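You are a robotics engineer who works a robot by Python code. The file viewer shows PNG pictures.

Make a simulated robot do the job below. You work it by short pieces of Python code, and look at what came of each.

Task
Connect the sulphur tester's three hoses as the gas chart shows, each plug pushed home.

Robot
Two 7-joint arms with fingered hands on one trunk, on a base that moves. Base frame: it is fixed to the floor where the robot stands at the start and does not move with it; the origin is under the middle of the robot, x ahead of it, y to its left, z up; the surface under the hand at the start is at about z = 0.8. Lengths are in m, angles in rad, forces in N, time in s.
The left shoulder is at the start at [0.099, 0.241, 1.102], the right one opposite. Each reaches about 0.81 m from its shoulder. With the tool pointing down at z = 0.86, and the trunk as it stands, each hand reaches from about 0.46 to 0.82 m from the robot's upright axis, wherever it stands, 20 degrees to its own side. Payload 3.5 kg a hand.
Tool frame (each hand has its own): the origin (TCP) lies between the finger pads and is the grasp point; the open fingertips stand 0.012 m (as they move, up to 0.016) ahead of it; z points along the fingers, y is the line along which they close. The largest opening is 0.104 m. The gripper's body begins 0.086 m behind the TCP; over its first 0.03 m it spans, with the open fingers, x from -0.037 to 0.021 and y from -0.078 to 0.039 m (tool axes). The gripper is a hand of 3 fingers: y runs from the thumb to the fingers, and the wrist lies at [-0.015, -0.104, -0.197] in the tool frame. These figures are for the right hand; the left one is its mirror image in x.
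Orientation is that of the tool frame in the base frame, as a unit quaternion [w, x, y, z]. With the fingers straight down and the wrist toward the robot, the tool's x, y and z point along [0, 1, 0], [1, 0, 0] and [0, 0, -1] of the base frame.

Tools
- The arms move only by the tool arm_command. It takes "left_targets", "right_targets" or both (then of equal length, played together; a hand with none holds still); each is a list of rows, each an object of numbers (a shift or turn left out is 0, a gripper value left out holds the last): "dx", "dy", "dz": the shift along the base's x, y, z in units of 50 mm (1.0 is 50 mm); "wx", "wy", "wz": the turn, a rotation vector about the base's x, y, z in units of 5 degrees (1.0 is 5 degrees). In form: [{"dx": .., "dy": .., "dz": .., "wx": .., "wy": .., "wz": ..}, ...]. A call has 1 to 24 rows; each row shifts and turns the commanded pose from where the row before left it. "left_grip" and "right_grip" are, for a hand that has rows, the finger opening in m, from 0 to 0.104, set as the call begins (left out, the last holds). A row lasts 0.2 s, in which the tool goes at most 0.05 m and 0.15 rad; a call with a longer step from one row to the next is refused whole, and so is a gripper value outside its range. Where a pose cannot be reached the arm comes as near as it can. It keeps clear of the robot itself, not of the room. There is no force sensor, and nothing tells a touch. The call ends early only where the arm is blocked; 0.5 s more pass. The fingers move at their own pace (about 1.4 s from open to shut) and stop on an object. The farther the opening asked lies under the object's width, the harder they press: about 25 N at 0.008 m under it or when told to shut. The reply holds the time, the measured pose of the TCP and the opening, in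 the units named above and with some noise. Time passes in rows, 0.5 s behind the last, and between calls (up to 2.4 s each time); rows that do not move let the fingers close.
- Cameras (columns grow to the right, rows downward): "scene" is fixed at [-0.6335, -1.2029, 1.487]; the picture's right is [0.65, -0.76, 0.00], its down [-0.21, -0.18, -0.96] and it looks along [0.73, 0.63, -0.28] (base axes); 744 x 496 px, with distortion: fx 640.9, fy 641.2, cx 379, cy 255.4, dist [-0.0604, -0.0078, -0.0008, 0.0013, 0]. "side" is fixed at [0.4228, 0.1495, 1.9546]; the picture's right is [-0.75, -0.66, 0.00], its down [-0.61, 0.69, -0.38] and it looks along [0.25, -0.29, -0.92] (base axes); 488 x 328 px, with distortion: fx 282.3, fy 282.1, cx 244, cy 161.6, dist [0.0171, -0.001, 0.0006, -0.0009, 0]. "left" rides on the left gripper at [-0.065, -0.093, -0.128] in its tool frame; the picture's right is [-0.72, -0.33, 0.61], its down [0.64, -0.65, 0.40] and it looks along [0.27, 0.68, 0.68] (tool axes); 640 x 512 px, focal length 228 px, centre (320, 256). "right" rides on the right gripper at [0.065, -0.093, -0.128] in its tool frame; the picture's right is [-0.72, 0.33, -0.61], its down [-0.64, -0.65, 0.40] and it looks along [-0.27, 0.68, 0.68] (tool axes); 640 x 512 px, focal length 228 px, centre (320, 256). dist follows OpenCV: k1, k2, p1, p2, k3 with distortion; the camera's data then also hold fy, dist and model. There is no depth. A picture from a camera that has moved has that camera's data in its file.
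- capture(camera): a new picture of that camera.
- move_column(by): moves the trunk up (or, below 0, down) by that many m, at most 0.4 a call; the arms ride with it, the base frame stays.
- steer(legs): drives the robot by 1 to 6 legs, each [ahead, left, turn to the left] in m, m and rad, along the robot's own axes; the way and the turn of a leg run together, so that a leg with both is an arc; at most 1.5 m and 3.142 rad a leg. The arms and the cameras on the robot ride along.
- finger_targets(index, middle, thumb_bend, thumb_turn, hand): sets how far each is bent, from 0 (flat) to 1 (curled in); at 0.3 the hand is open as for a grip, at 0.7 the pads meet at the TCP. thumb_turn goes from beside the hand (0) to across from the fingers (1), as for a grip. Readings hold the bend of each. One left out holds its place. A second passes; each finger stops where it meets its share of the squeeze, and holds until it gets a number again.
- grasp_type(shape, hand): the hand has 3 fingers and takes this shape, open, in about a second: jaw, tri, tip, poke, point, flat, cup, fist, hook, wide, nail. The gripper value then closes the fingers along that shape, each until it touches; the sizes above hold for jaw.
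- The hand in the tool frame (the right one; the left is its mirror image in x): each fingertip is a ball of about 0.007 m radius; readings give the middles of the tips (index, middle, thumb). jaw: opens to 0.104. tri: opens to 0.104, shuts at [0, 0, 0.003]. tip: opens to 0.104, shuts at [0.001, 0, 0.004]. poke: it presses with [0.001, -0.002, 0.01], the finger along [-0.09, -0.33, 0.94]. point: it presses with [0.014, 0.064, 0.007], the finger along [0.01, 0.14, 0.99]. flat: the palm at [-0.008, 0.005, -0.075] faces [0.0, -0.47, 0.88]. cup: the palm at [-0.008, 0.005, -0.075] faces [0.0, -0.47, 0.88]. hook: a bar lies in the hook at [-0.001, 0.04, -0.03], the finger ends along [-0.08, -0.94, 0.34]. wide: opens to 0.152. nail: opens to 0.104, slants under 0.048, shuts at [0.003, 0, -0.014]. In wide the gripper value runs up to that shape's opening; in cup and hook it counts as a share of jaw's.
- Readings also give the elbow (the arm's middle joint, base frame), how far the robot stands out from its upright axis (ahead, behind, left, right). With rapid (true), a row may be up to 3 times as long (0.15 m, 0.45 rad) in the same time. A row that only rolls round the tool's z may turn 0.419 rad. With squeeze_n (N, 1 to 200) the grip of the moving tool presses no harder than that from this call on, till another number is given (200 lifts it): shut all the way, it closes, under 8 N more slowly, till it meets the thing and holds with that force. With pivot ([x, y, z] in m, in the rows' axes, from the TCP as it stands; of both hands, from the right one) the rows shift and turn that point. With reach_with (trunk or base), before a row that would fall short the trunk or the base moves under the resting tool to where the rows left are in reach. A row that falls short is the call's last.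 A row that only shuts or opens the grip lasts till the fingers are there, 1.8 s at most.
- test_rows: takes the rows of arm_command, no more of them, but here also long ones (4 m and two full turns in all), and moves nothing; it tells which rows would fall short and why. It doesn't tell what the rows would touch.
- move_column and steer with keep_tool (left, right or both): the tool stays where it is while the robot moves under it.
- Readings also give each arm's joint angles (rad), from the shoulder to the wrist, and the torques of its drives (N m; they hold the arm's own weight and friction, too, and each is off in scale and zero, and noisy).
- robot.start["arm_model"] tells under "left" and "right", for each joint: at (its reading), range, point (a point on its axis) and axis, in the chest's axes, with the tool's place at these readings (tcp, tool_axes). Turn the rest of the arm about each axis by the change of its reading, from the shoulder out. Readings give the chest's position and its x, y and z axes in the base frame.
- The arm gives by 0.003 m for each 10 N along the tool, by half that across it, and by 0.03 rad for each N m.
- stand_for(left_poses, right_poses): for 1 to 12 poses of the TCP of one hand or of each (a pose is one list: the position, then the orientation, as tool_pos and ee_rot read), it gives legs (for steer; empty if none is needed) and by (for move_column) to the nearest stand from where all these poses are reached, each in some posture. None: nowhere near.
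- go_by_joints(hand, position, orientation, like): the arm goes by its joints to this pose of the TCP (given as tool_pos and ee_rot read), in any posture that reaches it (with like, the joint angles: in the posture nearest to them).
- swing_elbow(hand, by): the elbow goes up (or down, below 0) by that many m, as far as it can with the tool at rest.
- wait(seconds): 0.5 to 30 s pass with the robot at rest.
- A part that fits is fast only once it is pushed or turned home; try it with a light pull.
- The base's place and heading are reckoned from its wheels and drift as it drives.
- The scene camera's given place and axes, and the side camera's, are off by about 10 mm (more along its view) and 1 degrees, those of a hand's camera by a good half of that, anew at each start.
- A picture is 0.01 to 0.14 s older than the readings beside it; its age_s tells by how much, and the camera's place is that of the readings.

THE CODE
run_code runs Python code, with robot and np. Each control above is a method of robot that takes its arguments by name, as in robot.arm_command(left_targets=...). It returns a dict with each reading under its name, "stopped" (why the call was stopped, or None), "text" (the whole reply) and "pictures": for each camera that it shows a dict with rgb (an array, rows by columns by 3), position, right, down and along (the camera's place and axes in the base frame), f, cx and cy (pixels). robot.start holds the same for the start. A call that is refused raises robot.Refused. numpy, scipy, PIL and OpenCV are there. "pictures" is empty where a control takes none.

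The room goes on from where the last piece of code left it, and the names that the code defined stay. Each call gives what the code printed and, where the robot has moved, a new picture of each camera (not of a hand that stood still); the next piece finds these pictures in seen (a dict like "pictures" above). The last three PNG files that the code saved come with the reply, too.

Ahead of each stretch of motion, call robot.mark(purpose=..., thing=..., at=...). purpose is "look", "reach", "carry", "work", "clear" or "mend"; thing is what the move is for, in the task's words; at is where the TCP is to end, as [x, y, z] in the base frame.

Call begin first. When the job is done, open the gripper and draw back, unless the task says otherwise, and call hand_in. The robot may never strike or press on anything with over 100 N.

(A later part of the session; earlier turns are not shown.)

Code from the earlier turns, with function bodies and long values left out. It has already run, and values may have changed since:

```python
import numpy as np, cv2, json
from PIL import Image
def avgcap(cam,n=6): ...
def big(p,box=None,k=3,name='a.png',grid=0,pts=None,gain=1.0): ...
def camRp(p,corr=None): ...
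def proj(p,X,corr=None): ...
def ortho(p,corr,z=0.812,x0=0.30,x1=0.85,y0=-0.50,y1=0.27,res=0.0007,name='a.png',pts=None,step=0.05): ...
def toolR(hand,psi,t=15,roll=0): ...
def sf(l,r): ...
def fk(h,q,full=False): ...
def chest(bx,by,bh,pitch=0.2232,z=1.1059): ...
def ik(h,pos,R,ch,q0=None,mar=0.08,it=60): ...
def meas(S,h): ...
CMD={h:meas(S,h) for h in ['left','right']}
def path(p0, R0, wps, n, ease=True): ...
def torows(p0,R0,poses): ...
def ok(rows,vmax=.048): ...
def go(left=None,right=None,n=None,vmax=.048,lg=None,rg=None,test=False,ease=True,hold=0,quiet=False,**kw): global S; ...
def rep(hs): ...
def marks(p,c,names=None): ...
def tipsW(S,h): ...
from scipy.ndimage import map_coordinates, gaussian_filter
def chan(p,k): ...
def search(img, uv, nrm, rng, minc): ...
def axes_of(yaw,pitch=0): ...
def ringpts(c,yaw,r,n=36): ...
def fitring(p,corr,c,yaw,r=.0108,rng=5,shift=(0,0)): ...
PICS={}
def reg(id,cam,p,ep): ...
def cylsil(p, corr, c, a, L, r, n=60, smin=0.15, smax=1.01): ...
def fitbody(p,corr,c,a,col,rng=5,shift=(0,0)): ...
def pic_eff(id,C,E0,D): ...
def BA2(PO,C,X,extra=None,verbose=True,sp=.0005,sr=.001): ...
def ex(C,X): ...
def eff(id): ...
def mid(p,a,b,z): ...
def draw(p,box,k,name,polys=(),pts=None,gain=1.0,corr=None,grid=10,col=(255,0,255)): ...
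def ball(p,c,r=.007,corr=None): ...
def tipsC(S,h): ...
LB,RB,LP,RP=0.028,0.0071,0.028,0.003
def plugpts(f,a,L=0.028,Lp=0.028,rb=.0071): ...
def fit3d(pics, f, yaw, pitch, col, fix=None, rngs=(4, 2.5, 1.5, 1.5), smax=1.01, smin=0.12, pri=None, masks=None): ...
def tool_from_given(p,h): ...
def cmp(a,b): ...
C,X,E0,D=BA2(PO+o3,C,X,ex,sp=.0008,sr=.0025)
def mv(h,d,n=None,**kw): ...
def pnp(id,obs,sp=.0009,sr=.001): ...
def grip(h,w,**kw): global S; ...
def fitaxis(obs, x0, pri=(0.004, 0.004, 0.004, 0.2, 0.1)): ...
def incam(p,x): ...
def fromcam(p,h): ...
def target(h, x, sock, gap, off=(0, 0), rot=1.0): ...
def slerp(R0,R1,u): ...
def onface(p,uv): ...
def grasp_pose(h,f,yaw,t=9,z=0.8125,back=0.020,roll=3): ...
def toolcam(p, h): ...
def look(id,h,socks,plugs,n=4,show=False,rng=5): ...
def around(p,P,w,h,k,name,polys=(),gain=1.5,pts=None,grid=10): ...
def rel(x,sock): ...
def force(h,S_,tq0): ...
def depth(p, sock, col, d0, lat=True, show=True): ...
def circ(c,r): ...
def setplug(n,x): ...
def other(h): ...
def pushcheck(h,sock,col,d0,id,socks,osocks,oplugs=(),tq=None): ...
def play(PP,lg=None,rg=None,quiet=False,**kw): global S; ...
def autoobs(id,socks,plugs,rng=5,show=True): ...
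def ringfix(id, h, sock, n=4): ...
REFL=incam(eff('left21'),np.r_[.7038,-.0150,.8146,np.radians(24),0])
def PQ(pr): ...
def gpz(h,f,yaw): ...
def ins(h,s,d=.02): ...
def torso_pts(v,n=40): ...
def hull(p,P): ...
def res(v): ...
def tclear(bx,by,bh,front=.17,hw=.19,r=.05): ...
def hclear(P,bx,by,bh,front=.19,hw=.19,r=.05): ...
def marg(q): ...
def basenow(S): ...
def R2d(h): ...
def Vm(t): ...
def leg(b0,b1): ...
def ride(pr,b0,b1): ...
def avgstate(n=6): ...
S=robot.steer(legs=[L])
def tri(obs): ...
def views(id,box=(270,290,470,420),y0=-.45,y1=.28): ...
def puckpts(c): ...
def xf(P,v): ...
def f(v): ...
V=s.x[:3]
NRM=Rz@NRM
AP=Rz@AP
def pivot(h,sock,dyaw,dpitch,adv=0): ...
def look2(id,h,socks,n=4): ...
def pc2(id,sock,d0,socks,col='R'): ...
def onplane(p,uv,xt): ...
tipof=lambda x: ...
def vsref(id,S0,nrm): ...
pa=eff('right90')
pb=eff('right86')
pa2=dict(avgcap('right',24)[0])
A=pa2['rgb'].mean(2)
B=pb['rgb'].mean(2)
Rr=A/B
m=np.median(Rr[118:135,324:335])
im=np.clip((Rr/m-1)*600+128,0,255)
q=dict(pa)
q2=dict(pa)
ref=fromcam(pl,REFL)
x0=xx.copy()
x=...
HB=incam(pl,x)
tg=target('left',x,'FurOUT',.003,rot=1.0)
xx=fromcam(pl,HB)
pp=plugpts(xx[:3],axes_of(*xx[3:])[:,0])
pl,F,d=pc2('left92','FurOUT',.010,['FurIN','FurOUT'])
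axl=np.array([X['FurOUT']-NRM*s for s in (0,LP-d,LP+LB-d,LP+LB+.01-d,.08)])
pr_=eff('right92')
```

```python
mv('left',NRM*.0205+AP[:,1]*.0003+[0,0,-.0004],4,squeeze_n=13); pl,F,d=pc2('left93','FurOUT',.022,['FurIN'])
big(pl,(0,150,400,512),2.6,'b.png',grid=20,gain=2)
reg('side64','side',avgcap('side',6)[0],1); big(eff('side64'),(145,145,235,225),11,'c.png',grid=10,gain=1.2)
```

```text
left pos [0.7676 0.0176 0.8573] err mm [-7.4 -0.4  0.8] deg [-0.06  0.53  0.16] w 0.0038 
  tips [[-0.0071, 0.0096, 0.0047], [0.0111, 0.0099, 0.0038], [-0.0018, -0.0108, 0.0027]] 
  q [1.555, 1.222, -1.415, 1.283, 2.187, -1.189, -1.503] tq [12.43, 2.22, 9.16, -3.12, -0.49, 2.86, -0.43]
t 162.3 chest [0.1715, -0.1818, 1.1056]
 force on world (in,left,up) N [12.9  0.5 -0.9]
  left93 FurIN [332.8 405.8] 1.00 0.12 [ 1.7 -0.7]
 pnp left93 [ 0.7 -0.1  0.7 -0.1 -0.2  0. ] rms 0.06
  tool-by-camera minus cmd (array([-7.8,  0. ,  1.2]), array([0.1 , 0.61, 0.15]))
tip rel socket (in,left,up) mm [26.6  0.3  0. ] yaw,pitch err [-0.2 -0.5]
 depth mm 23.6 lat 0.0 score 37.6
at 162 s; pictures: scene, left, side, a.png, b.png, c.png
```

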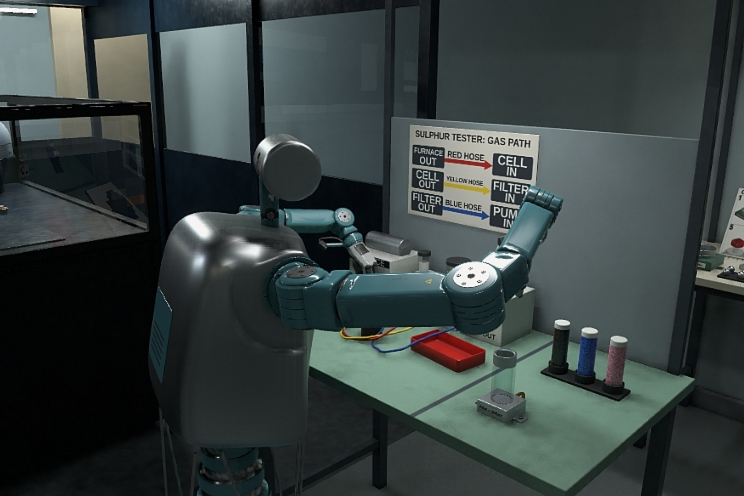

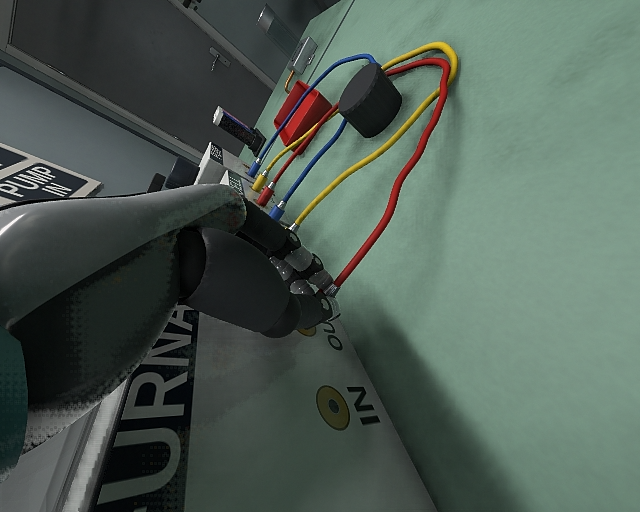

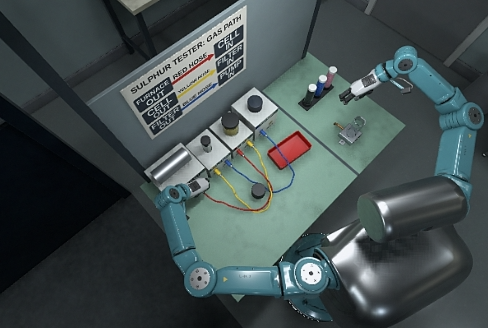

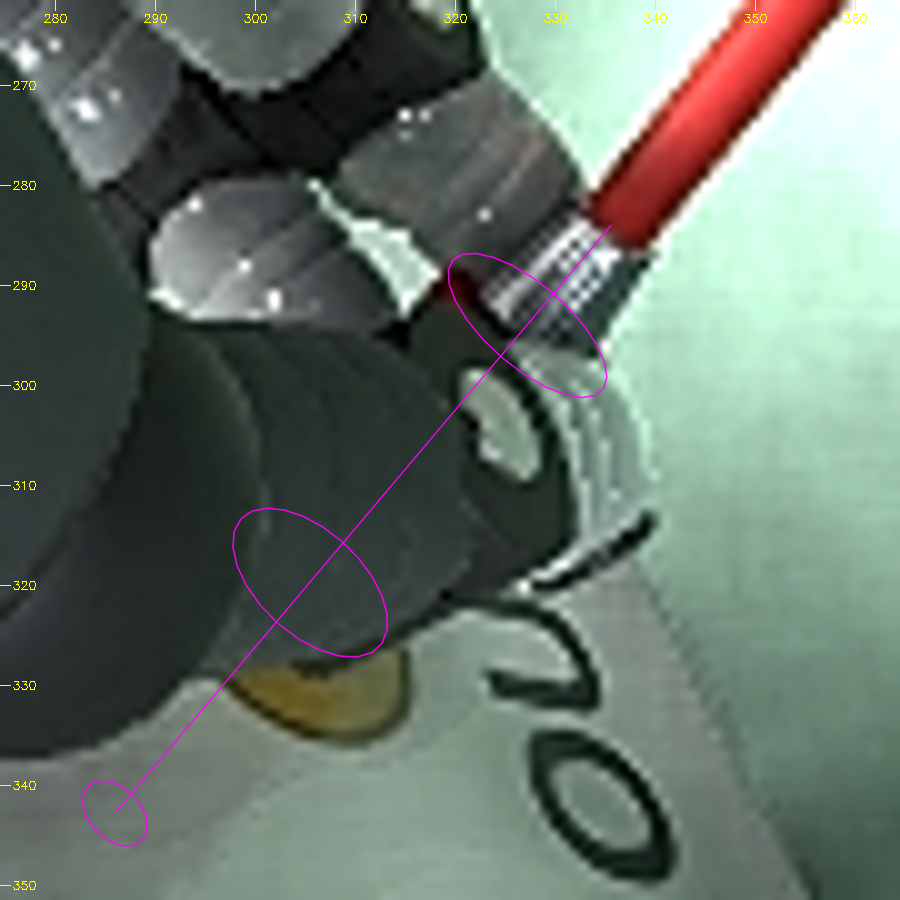

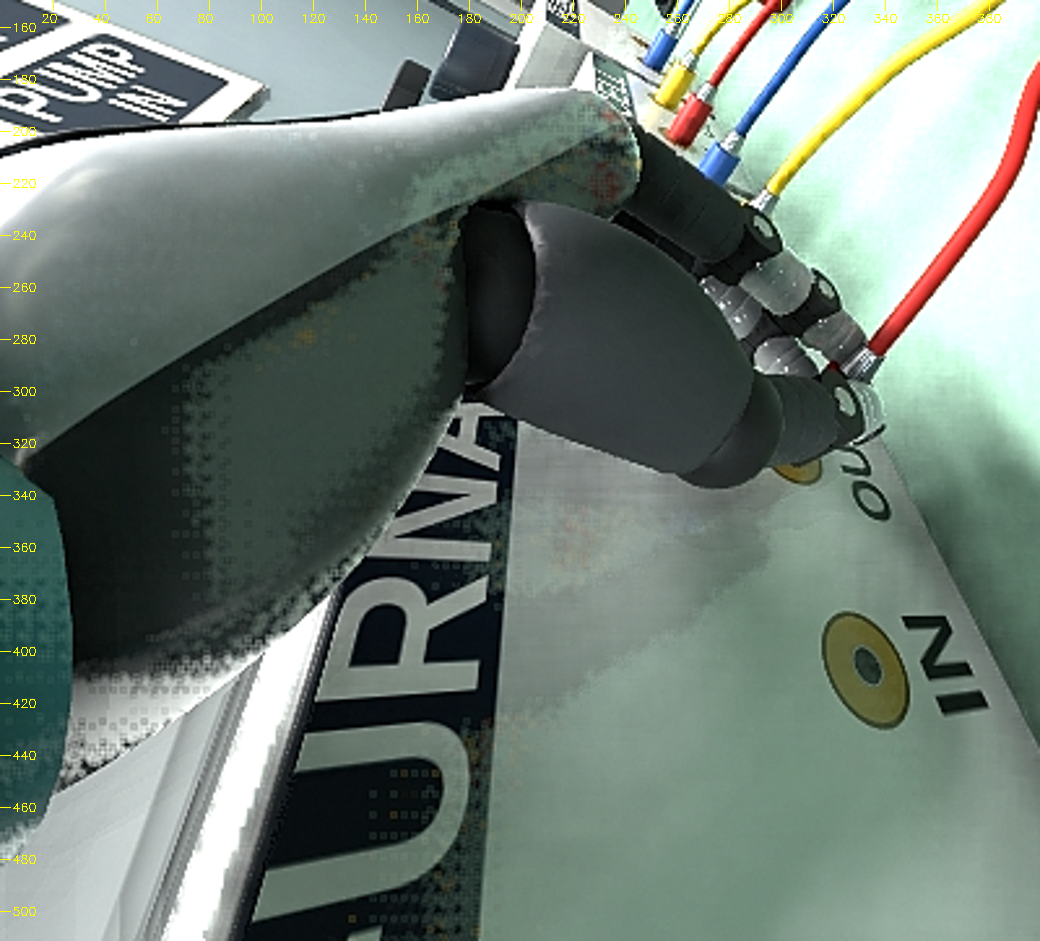

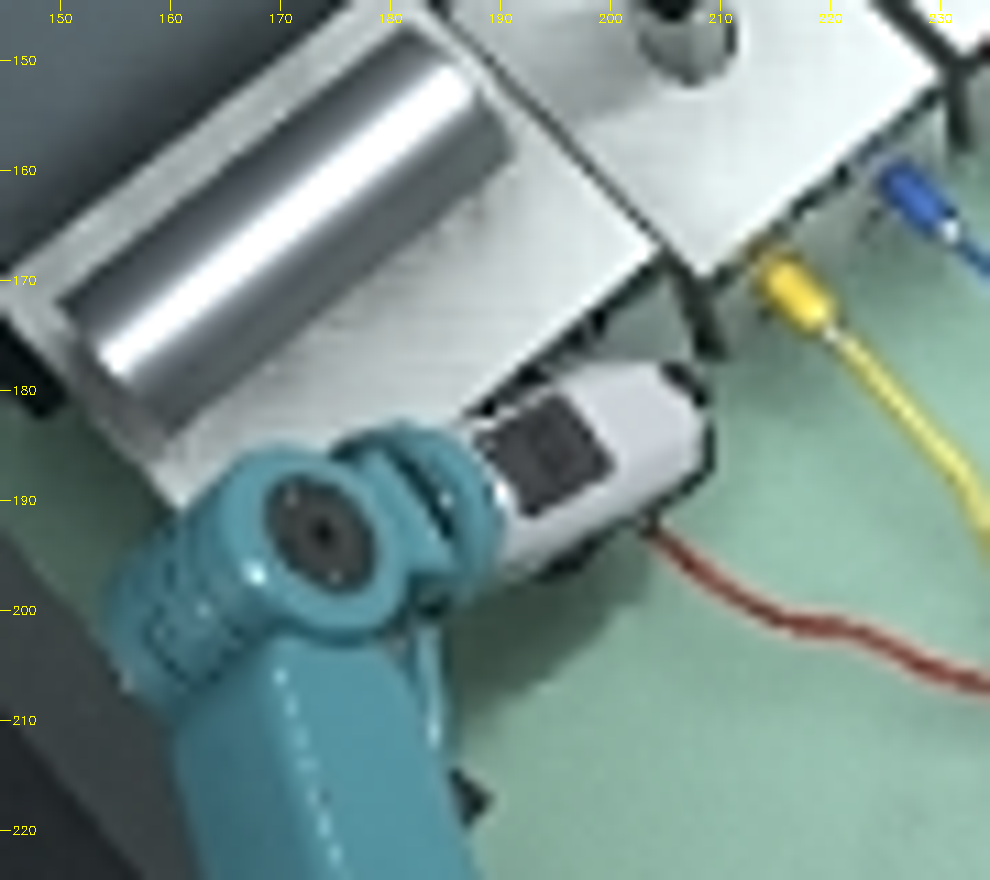

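```python
mv('left',NRM*.009+[0,0,.0002],3); pl,F,d=pc2('left94','FurOUT',.026,['FurIN'])
reg('side65','side',avgcap('side',6)[0],1); big(eff('side65'),(145,145,235,225),11,'c.png',grid=10,gain=1.2)
```

```text
left pos [0.7735 0.0183 0.8576] err mm [-10.5   1.2   0.9] deg [ 0.22  0.84 -0.17] w 0.0037 
  tips [[-0.0071, 0.0096, 0.0047], [0.0111, 0.0099, 0.0038], [-0.0029, -0.0113, 0.003]] 
  q [1.559, 1.19, -1.41, 1.229, 2.189, -1.216, -1.518] tq [14.23, 2.6, 10.62, -5.33, -1.1, 5.16, -0.99]
t 163.3 chest [0.1714, -0.1804, 1.1044]
 force on world (in,left,up) N [23.8  1.1 -1.7]
  left94 FurIN [338.8 400.9] 1.00 0.10 [ 0.2 -0.6]
 pnp left94 [ 0.2  0.2  0.1  0.  -0.   0. ] rms 0.02
  tool-by-camera minus cmd (array([-11.8,   0.4,   1.3]), array([ 0.19,  0.89, -0.15]))
tip rel socket (in,left,up) mm [31.6  0.   0.1] yaw,pitch err [-0.5 -0.8]
 depth mm 27.2 lat 0.0 score 34.9
at 163 s; pictures: scene, left, side, a.png, c.png
```

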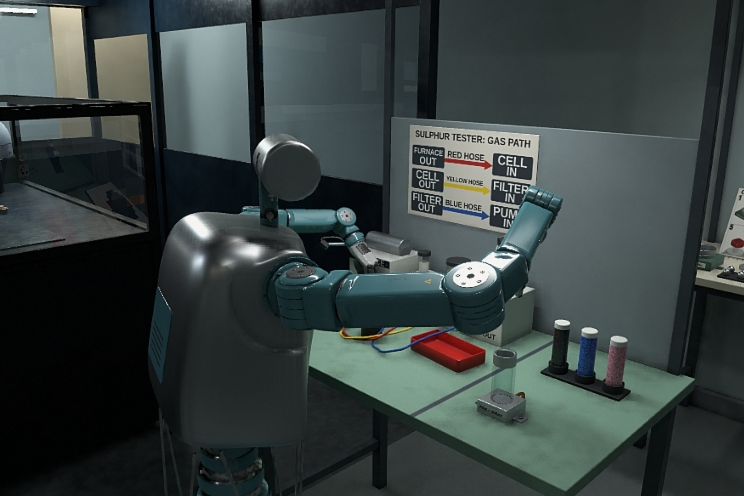

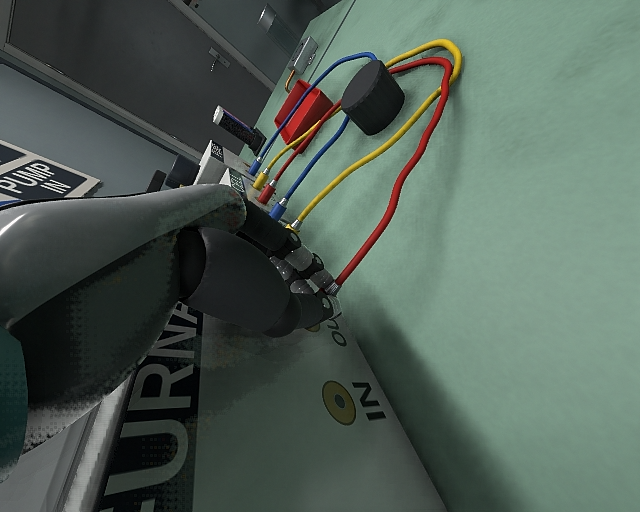

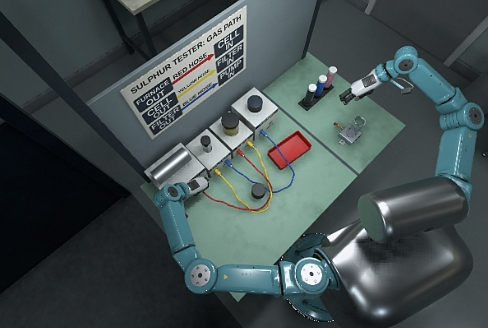

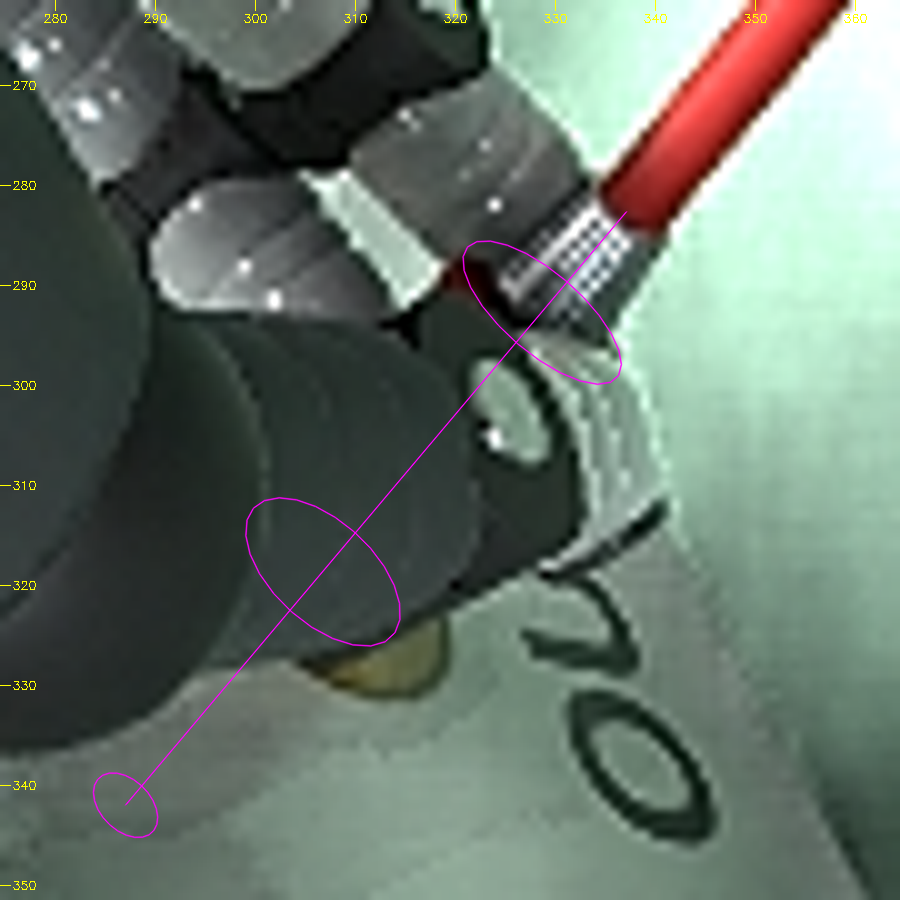

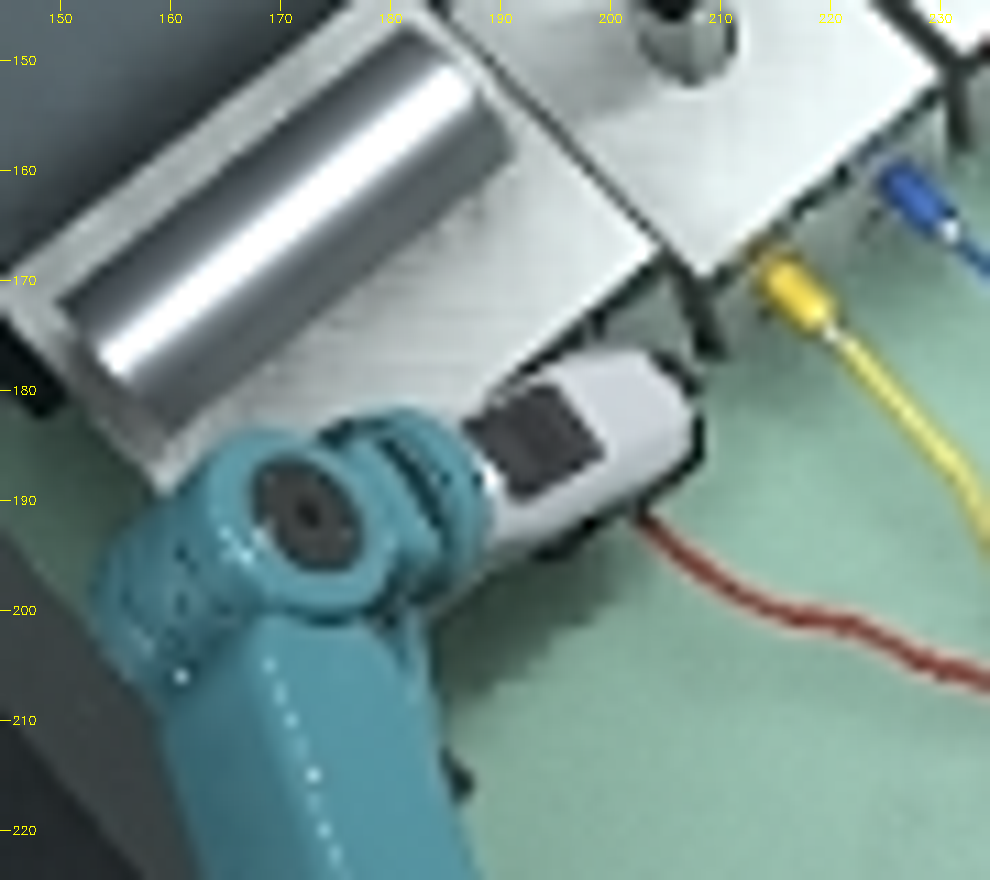

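```python
robot.mark(purpose='work',thing='red hose, light pull on the plug in FURNACE OUT',at=[float(v) for v in CMD['left'][0]-NRM*.0155])
mv('left',-NRM*.0155+[0,0,.0003],3); pl,F,d=pc2('left95','FurOUT',.026,['FurIN'])
```

```text
left pos [0.7692 0.0194 0.8573] err mm [0.6 0.8 0.3] deg [-0.13 -0.15  0.3 ] w 0.0036 
  tips [[-0.006, 0.0089, 0.005], [0.0111, 0.0099, 0.0038], [0.0005, -0.0107, 0.0026]] 
  q [1.548, 1.23, -1.403, 1.3, 2.178, -1.176, -1.496] tq [8.08, 3.42, 5.62, -0.07, 0.66, -0.83, 0.2]
t 164.4 chest [0.1741, -0.1815, 1.1042]
 force on world (in,left,up) N [-4.6  0.9 -0.6]
  left95 FurIN [335.6 404.4] 1.00 0.11 [-0.6 -1.1]
 pnp left95 [ 0.1  0.6 -0.2  0.1  0.   0.1] rms 0.03
  tool-by-camera minus cmd (array([ 0.3, -0.9,  1.4]), array([-0.01, -0.04,  0.39]))
tip rel socket (in,left,up) mm [28.3  0.4  1.4] yaw,pitch err [0.1 0.2]
 depth mm 27.2 lat 0.5 score 34.3
at 164 s; pictures: scene, left, side, a.png
```

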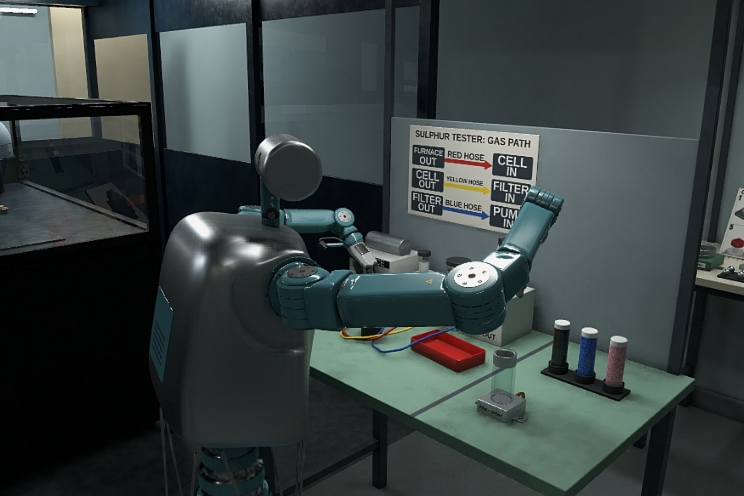

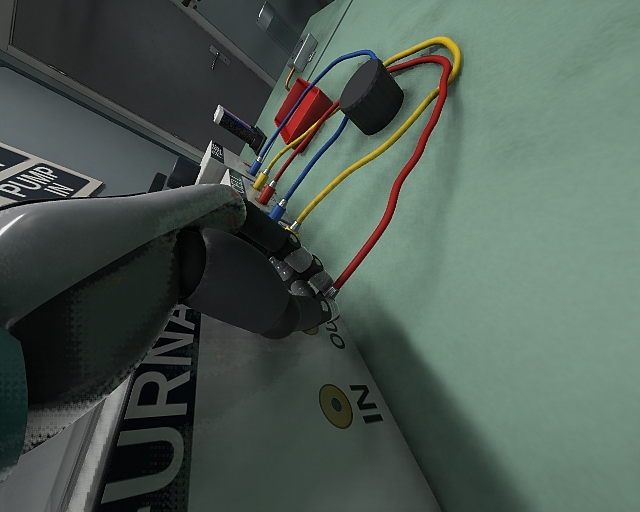

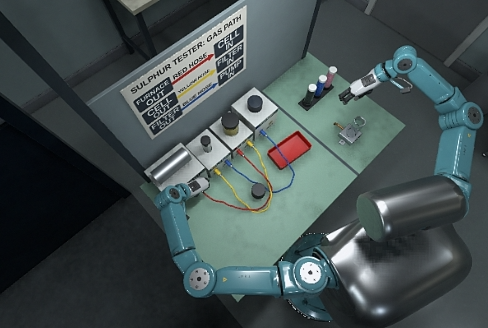

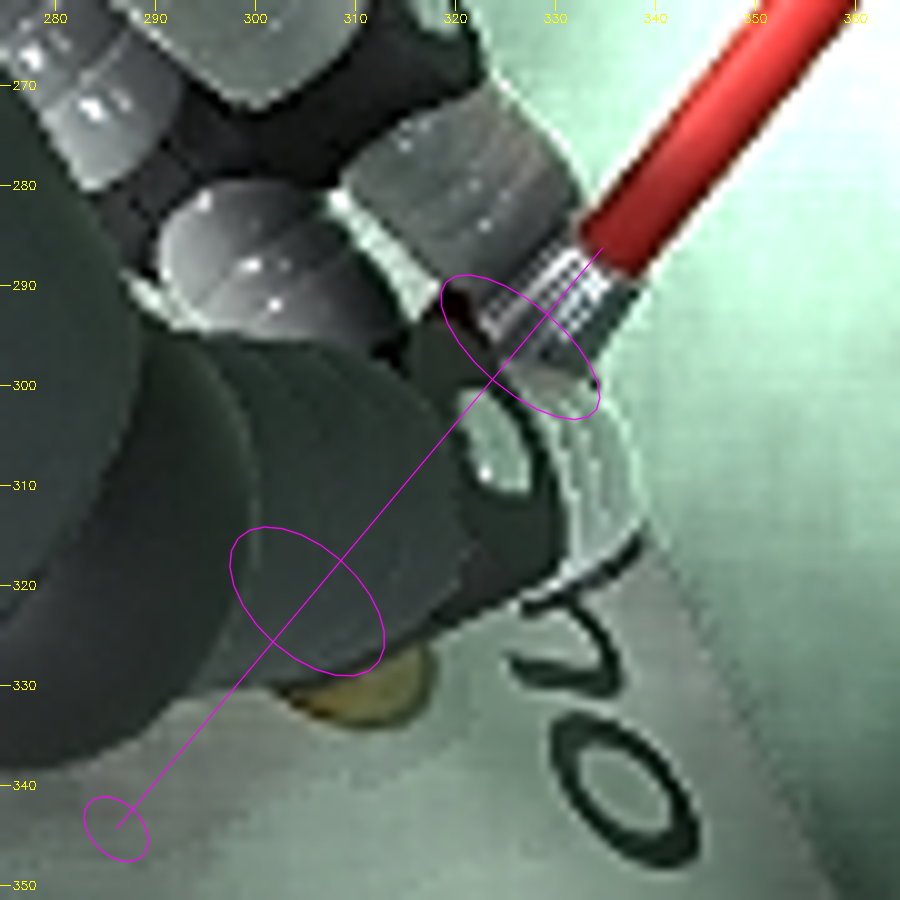

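```python
p0,R0=CMD['left']; mid=(np.array([.73,.035,.925]),R0)
robot.mark(purpose='clear',thing='red hose plug in FURNACE OUT',at=[float(v) for v in mid[0]])
grip('left',0.028)
go(left=[(p0+[-.009,.001,.03],R0),mid],n=5)
pl=look2('left96','left',['FurIN','PumpOUT'],n=10)
COL={'FurOUT':'R','FilIN':'Y','FilOUT':'B','CellIN':'R','CellOUT':'Y','PumpIN':'B'}
for s,c in COL.items(): print(s,proj(pl,X[s]).round(),end=' '); depth(pl,s,c,.026)
big(pl,(230,150,420,430),3.8,'a.png',grid=20,gain=1.8)
reg('side66','side',avgcap('side',10)[0],1); ps=eff('side66')
ortho(ps,None,z=.8147,x0=.40,x1=.86,y0=-.50,y1=.15,res=.0006,name='c.png',pts=[(.578,-.1077)])
```

```text
left pos [0.7676 0.0194 0.8553] err mm [-1.   0.8 -1.7] deg [0.12 0.06 0.2 ] w 0.0286 
  tips [[-0.0067, 0.0206, 0.0038], [0.0115, 0.0206, 0.0036], [-0.0001, -0.0226, 0.0032]] 
  q [1.546, 1.232, -1.405, 1.304, 2.18, -1.178, -1.496] tq [10.13, 3.02, 7.31, -0.53, 0.62, 0.07, 0.04]
t 165.4 chest [0.1736, -0.1813, 1.1042]
left pos [0.7276 0.035  0.924 ] err mm [-2.4  0.  -1. ] deg [ 0.11 -0.06  0.2 ] w 0.0286 
  tips [[-0.0067, 0.0206, 0.0038], [0.0115, 0.0206, 0.0036], [-0.0001, -0.0226, 0.0032]] 
  q [1.634, 1.391, -1.328, 1.524, 2.152, -1.274, -1.335] tq [8.78, 1.95, 7.42, -1.23, 0.68, 0.13, 0.08]
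t 166.8 chest [0.1739, -0.1812, 1.1056]
  left96 FurIN [355.9 410.8] 1.00 0.06 [0.5 0.3]
  left96 PumpOUT [264.8 194.1] 1.00 0.49 [0.8 0.4]
 pnp left96 [-0.1 -0.1  0.5 -0.5 -0.   0.1] rms 0.56
  tool-by-camera minus cmd (array([-1.5, -0.8, -0.4]), array([0.04, 0.09, 0.25]))
FurOUT [329. 348.]  depth mm 27.4 lat 1.0 score 82.9
FilIN [302. 284.]  depth mm 21.6 lat 1.5 score 55.9
FilOUT [292. 258.]  depth mm 27.0 lat 2.0 score 21.8
CellIN [282. 236.]  depth mm 26.6 lat 2.5 score 30.8
CellOUT [275. 220.]  depth mm 27.6 lat 1.5 score 88.8
PumpIN [268. 204.]  depth mm 27.8 lat 2.5 score 38.1
at 167 s; pictures: scene, left, side, a.png, c.png
```

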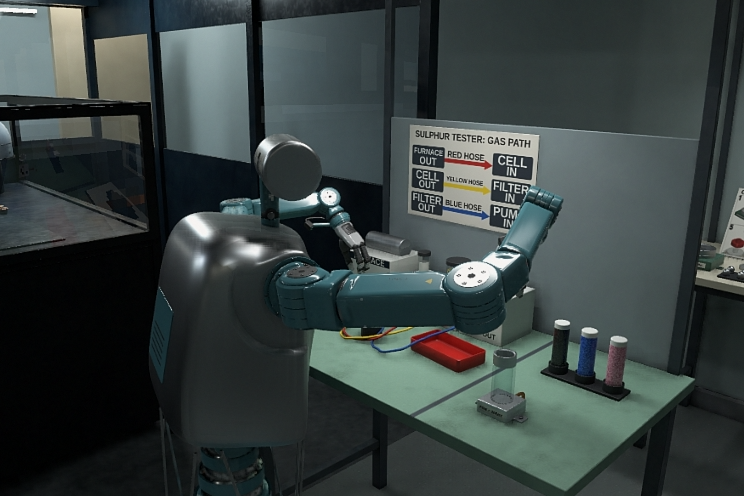

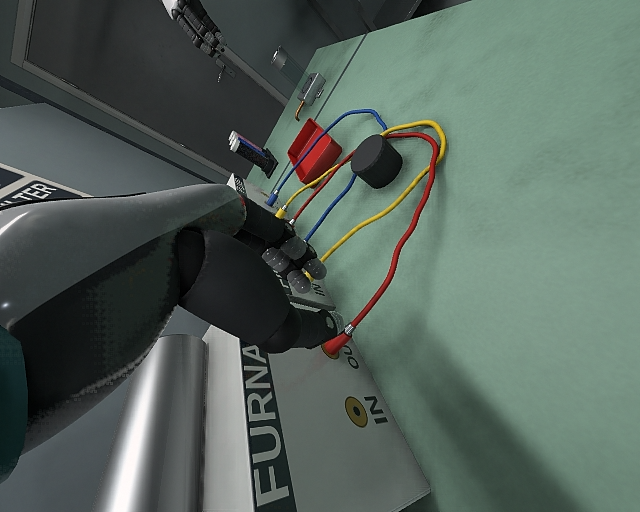

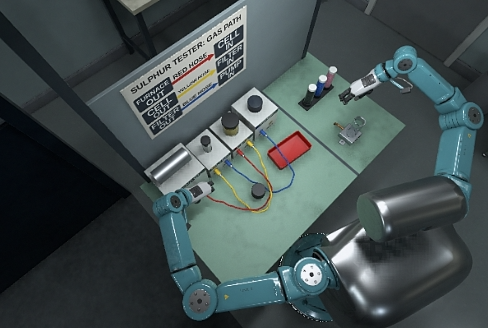

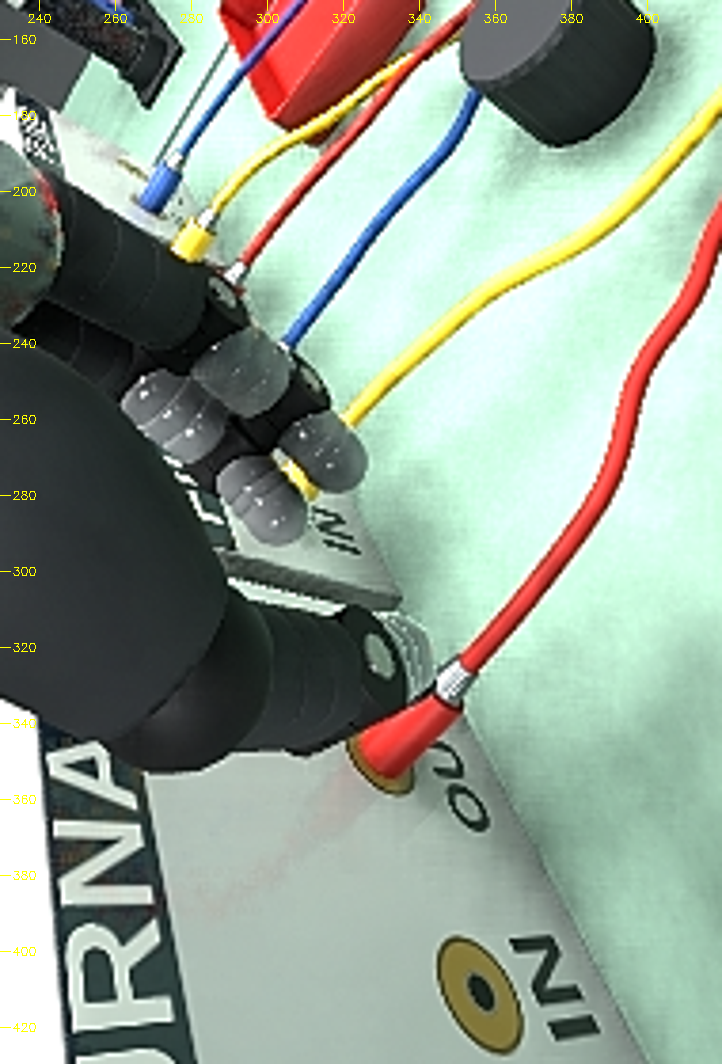

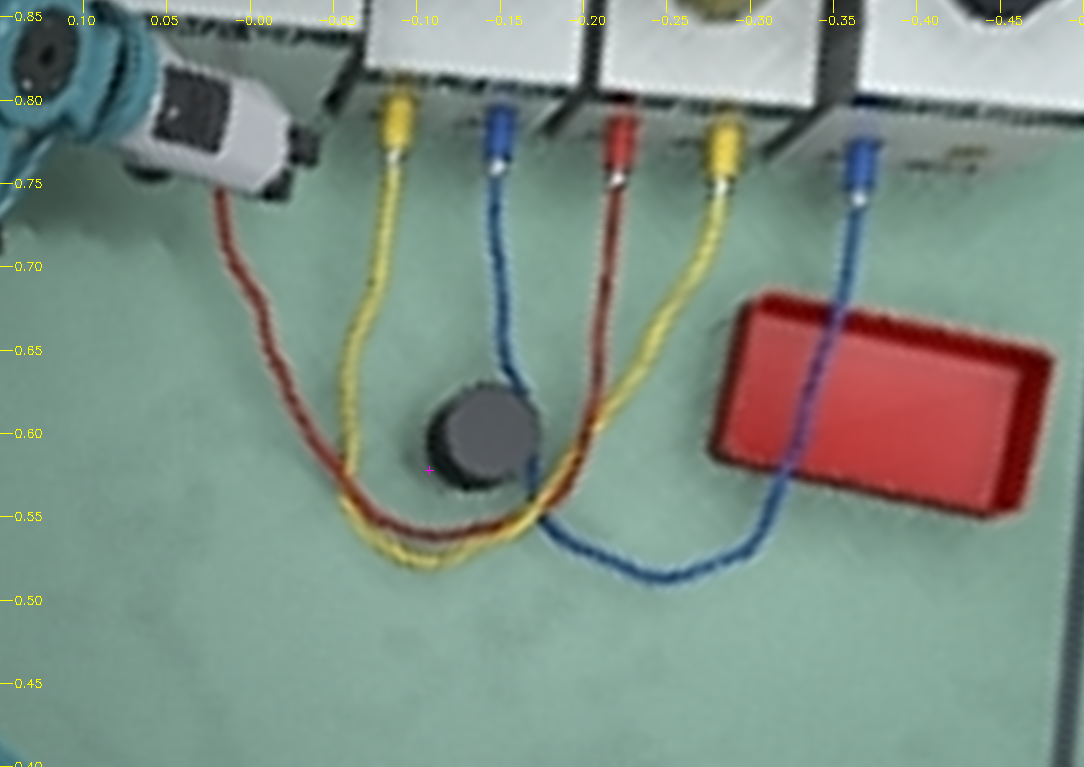

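```python
Pt,Rt=toolcam(pl,'left'); Rc,cc=camRp(pl); cT=Rt.T@(cc-Pt); RT=Rt.T@Rc
def simcam(P,R):
    q=dict(pl); q['position']=P+R@cT; q['right'],q['down'],q['along']=(R@RT).T; return q
for P,yaw in [((.68,.08,.98),-8),((.68,.06,1.0),-8),((.68,.10,.97),25),((.68,.11,.96),35),((.66,.05,1.02),-15),((.64,.0,1.02),-20)]:
    q=simcam(np.array(P),toolR('left',yaw,9,-3)); print(P,yaw,[tuple(proj(q,X[s]).round().astype(int).tolist()) for s in COL])
```

```text
(0.68, 0.08, 0.98) -8 [(323, 346), (304, 294), (296, 272), (288, 250), (282, 235), (276, 219)]
(0.68, 0.06, 1.0) -8 [(339, 360), (317, 305), (307, 281), (298, 258), (292, 242), (285, 225)]
(0.68, 0.1, 0.97) 25 [(325, 279), (328, 224), (329, 197), (331, 169), (332, 147), (333, 122)]
(0.68, 0.11, 0.96) 35 [(328, 257), (338, 200), (344, 170), (349, 138), (353, 114), (359, 84)]
(0.66, 0.05, 1.02) -15 [(348, 389), (320, 333), (307, 309), (296, 286), (288, 271), (280, 254)]
(0.64, 0.0, 1.02) -20 [(368, 449), (329, 376), (312, 346), (298, 319), (288, 301), (277, 282)]
at 167 s; pictures: none, as the robot has not moved
```

```python
fin=(np.array([.665,.11,.975]),toolR('left',32,9,-3))
robot.mark(purpose='clear',thing='sulphur tester',at=[float(v) for v in fin[0]])
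go(left=[fin],lg=.10,n=7)
pl=look2('left97','left',['FurIN','PumpOUT'],n=12)
for s,c in COL.items(): print(s,proj(pl,X[s]).round(),end=' '); depth(pl,s,c,.026)
big(pl,(290,85,400,300),5.5,'a.png',grid=20,gain=1.7)
reg('side67','side',avgcap('side',12)[0],1); ps=eff('side67')
first=[k for k in PICS if k.startswith('side')][0]; print(first)
a=ortho(eff(first),None,z=.8496,x0=.30,x1=.98,y0=-.9,y1=.22,res=.0012,name=None); b=ortho(ps,None,z=.8496,x0=.30,x1=.98,y0=-.9,y1=.22,res=.0012,name=None)
Image.fromarray(np.vstack([a,b])).save('b.png')
def puckc(p,c0):
    best=[]; g=p['rgb'].astype(float); m=g[...,1]-.5*(g[...,0]+g[...,2])
    for dx in np.arange(-.01,.0101,.0005):
        for dy in np.arange(-.01,.0101,.0005):
            c=np.array([c0[0]+dx,c0[1]+dy,.8496]); i=proj(p,circ(c,.024)); o=proj(p,circ(c,.031))
            best.append((np.median(map_coordinates(g[...,1],o.T[::-1],order=1))-np.percentile(map_coordinates(g[...,1],i.T[::-1],order=1),85)+np.mean(map_coordinates(m,o.T[::-1],order=1))-np.mean(map_coordinates(m,i.T[::-1],order=1)),c[0],c[1]))
    return np.array(max(best)[1:])
c0=puckc(eff(first),(.578,-.108)); c1=puckc(ps,(.594,-.137)); print('cap',c0,c1,'moved',np.linalg.norm(c1-c0))
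draw(pl,(380,0,560,170),5.5,'c.png',puckpts(xf(np.array([.594,-.137,0]),V)),gain=1.7,grid=20)
```

```text
left pos [0.6635 0.1103 0.9736] err mm [-1.5  0.3 -1.4] deg [0.13 0.11 0.17] w 0.0976 
  tips [[-0.0065, 0.0521, 0.0051], [0.0105, 0.0567, 0.0037], [0.0007, -0.0582, 0.0024]] 
  q [1.7, 1.873, -1.272, 2.047, 1.857, -1.047, -0.489] tq [2.69, 2.14, 7.53, -1.11, 0.19, 0.69, 0.09]
t 168.7 chest [0.174, -0.1812, 1.1056]
  left97 FurIN [319.8 303.3] 1.00 0.08 [0.3 0.1]
  left97 PumpOUT [351.9  86.1] 1.00 0.37 [0.5 0.5]
 pnp left97 [-0.   0.1  0.5 -0.3 -0.1  0. ] rms 0.39
  tool-by-camera minus cmd (array([-1.7,  0.5,  0.3]), array([-0.08,  0.22,  0.26]))
FurOUT [325. 266.]  depth mm 27.6 lat 0.0 score 66.1
FilIN [333. 212.]  depth mm 27.8 lat -0.5 score 96.6
FilOUT [337. 184.]  depth mm 28.2 lat -1.0 score 40.9
CellIN [342. 155.]  depth mm 28.0 lat -1.0 score 64.4
CellOUT [345. 132.]  depth mm 28.2 lat -1.0 score 93.3
PumpIN [349. 104.]  depth mm 28.2 lat -1.5 score 39.0
side0
cap [ 0.5795 -0.1085] [ 0.5995 -0.1375] moved 0.03522782990761711
at 169 s; pictures: scene, left, side, a.png, b.png, c.png
```

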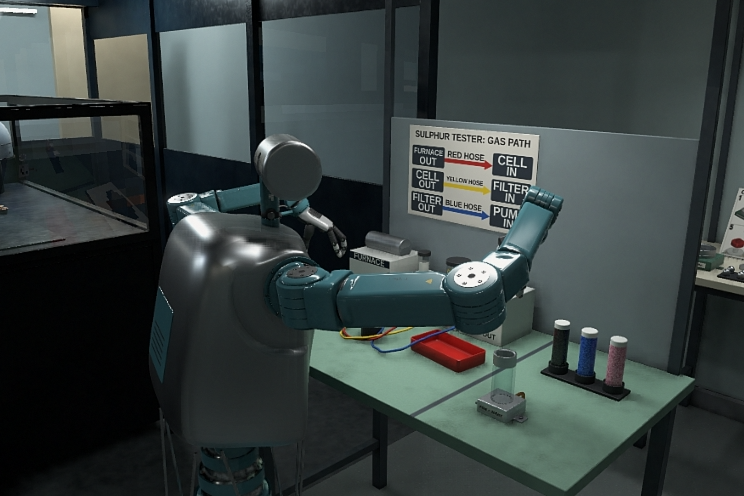

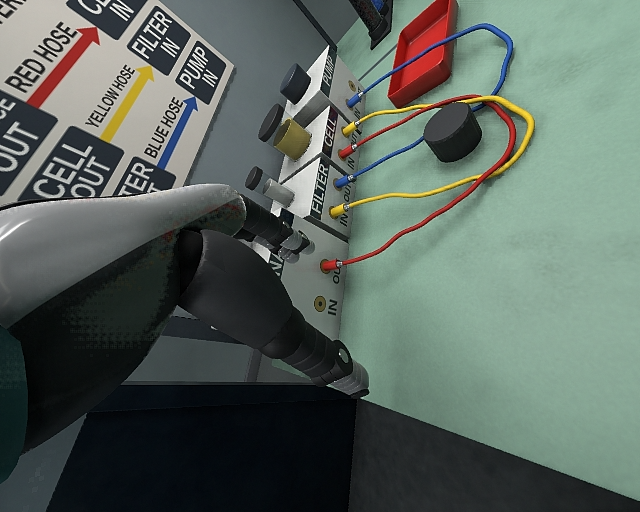

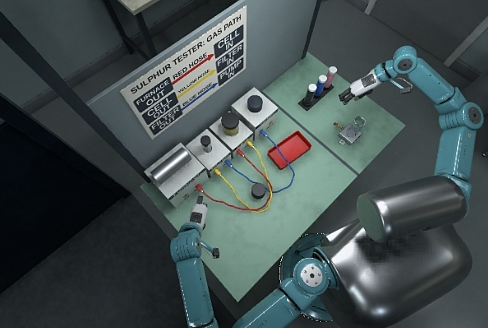

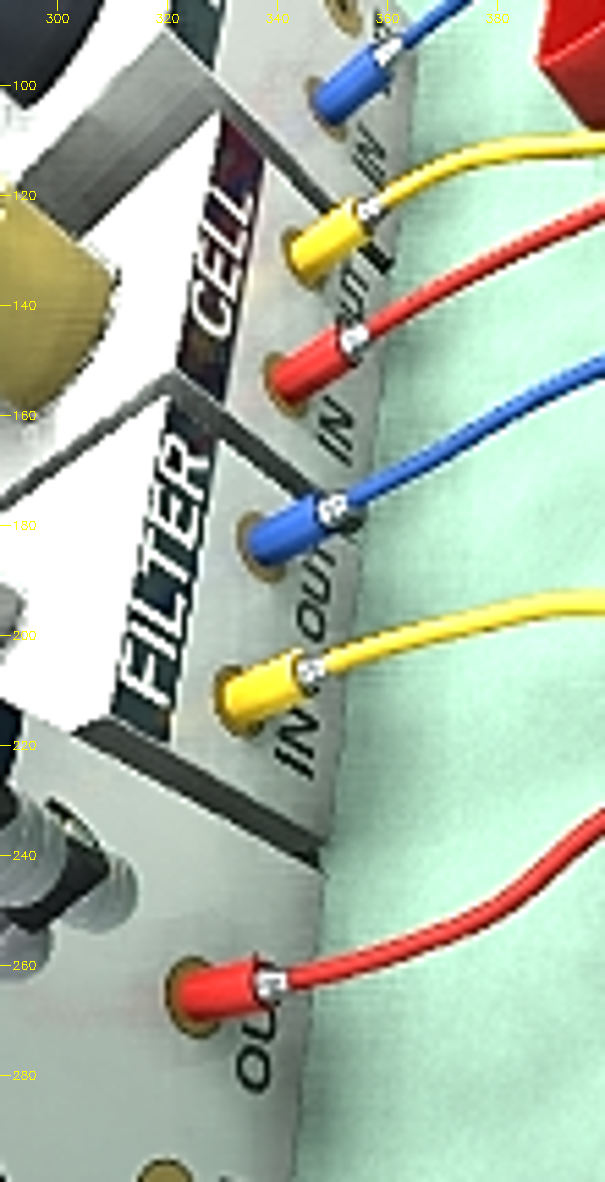

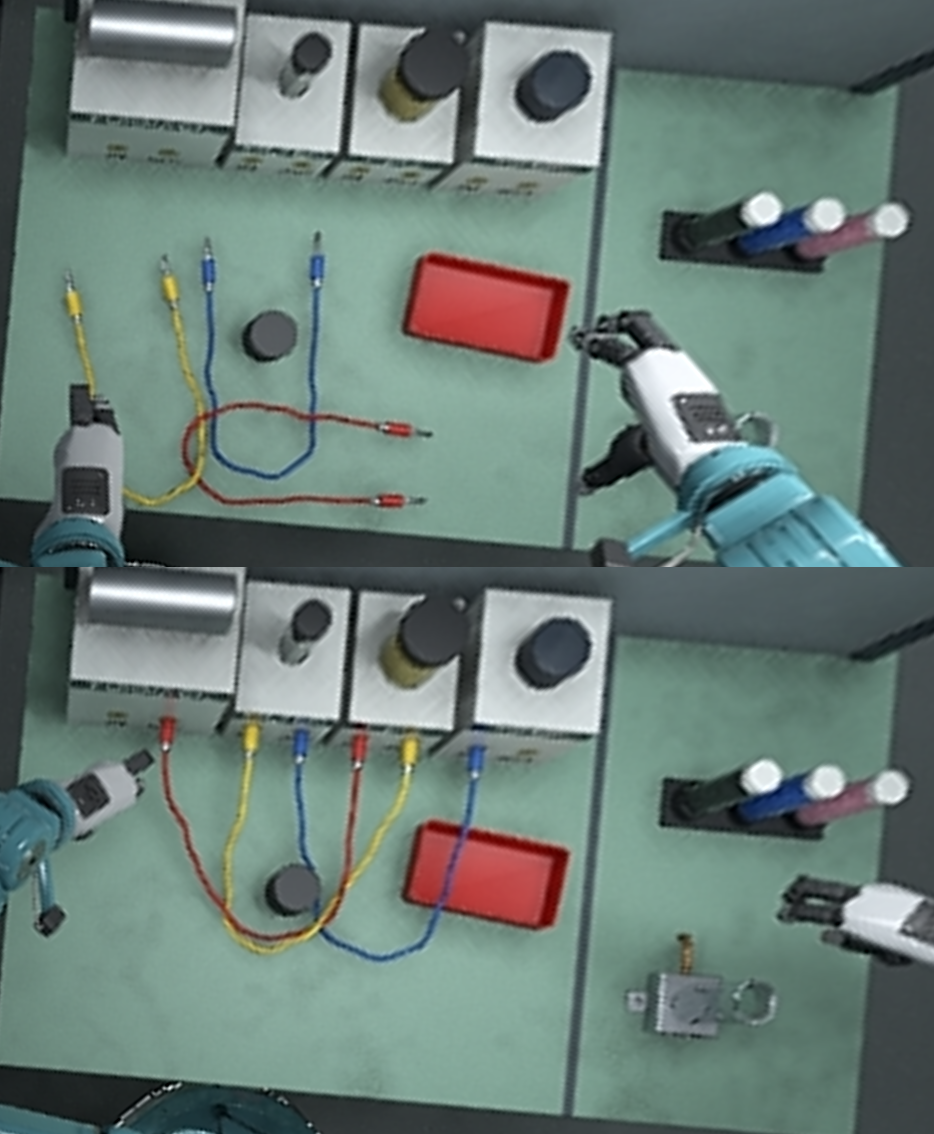

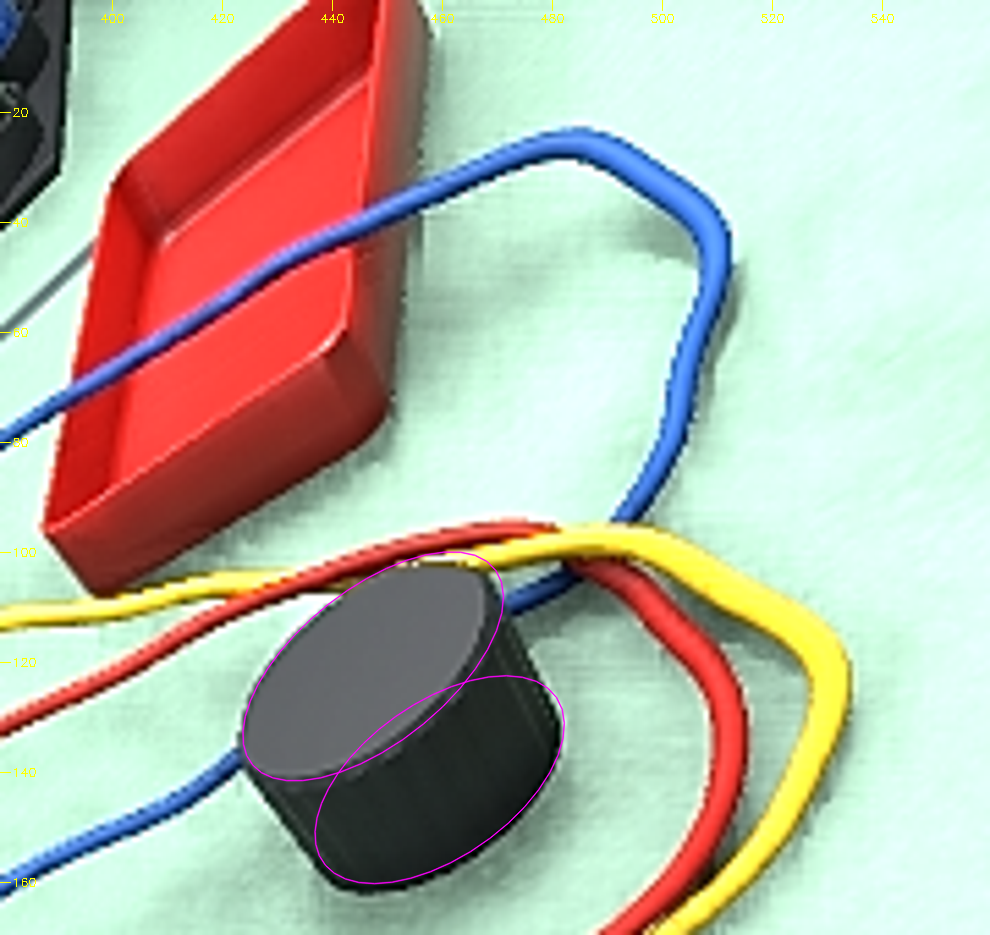

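```python
cand=[]
for id in PICS:
    if PICS[id][0] in('left','right'):
        p=eff(id); k=int(''.join(ch for ch in id if ch.isdigit()) or 0)
        c=np.array([.578,-.1077,.8496]) if k<30 else np.array([.594,-.14,.8496])
        Rc,cc=camRp(p); Y=(c-cc)@Rc
        if Y[2]>.02:
            uv=proj(p,c)
            if 30<uv[0]<610 and 30<uv[1]<480 and np.linalg.norm(c-cc)<.3: cand.append((id,round(float(np.linalg.norm(c-cc)),2),uv.round().astype(int).tolist()))
print(cand)
def top(id,c):
    p=eff(id); r=ortho(p,None,z=.8496,x0=c[0]-.05,x1=c[0]+.05,y0=c[1]-.05,y1=c[1]+.05,res=.0004,name=None).astype(float)[:250,:250]
    m=np.median(r[105:145,105:145],axis=(0,1)); o=np.clip((r-m)*7+128,0,255).astype(np.uint8).copy(); cv2.putText(o,id,(5,15),0,.5,(255,0,255),1); return o
sel=[c[0] for c in cand]; sel=[sel[i] for i in np.unique(np.linspace(0,len(sel)-1,16).astype(int))]
ims=[top(id,(.578,-.1077) if int(''.join(ch for ch in id if ch.isdigit()))<30 else (.592,-.132)) for id in sel]
while len(ims)%4: ims.append(ims[0]*0)
Image.fromarray(np.vstack([np.hstack(ims[i:i+4]) for i in range(0,len(ims),4)])).save('a.png')
```

```text
[('left2', 0.3, [365, 194]), ('right2', 0.2, [259, 185]), ('left3', 0.23, [400, 197]), ('right3', 0.17, [309, 151]), ('right4', 0.17, [311, 150]), ('left4', 0.23, [400, 198]), ('right5', 0.17, [311, 151]), ('left5', 0.23, [400, 198]), ('left6', 0.23, [400, 198]), ('right7', 0.17, [300, 146]), ('right8', 0.17, [300, 145]), ('left8', 0.23, [400, 198]), ('right9', 0.19, [271, 169]), ('left9', 0.23, [400, 197]), ('left10', 0.23, [400, 198]), ('left11', 0.23, [400, 198]), ('left12', 0.23, [400, 198]), ('left13', 0.23, [399, 199]), ('left14', 0.23, [399, 199]), ('left15', 0.23, [399, 199]), ('left16', 0.23, [400, 198]), ('left17', 0.23, [399, 199]), ('left18',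 0.23, [399, 200]), ('left19', 0.23, [400, 198]), ('left20', 0.17, [435, 118]), ('left21', 0.16, [403, 85]), ('left22', 0.16, [402, 84]), ('left23', 0.18, [423, 136]), ('left24', 0.16, [511, 140]), ('left25', 0.17, [529, 124]), ('left26', 0.18, [565, 90]), ('left27', 0.19, [585, 76]), ('left28', 0.19, [595, 64]), ('left29', 0.18, [588, 70]), ('right33', 0.25, [271, 127]), ('right34', 0.25, [270, 120]), ('right35', 0.26, [249, 92]), ('right36', 0.26, [244, 86]), ('right37', 0.26, [246, 85]), ('right38', 0.29, [217, 120]), ('right39', 0.29, [217, 120]), ('left40', 0.21, [391, 132]), ('right40', 0.29, [217, 121]), ('left41', 0.22, [400, 126]), ('right41', 0.29, [217, 121]), ('left42', 0.23, [430, 89]), ('right42', 0.29, [218, 122]), ('left43', 0.23, [434, 86]), ('left44', 0.23, [432, 86]), ('right44', 0.29, [216, 120]), ('left60', 0.22, [430, 87]), ('left67', 0.16, [508, 218]), ('left68', 0.14, [479, 169]), ('left70', 0.28, [416, 248]), ('left72', 0.22, [329, 86]), ('left73', 0.22, [329, 86]), ('left78', 0.13, [553, 181]), ('left79', 0.13, [593, 158]), ('left82', 0.15, [602, 121])]
at 169 s; pictures: a.png
```

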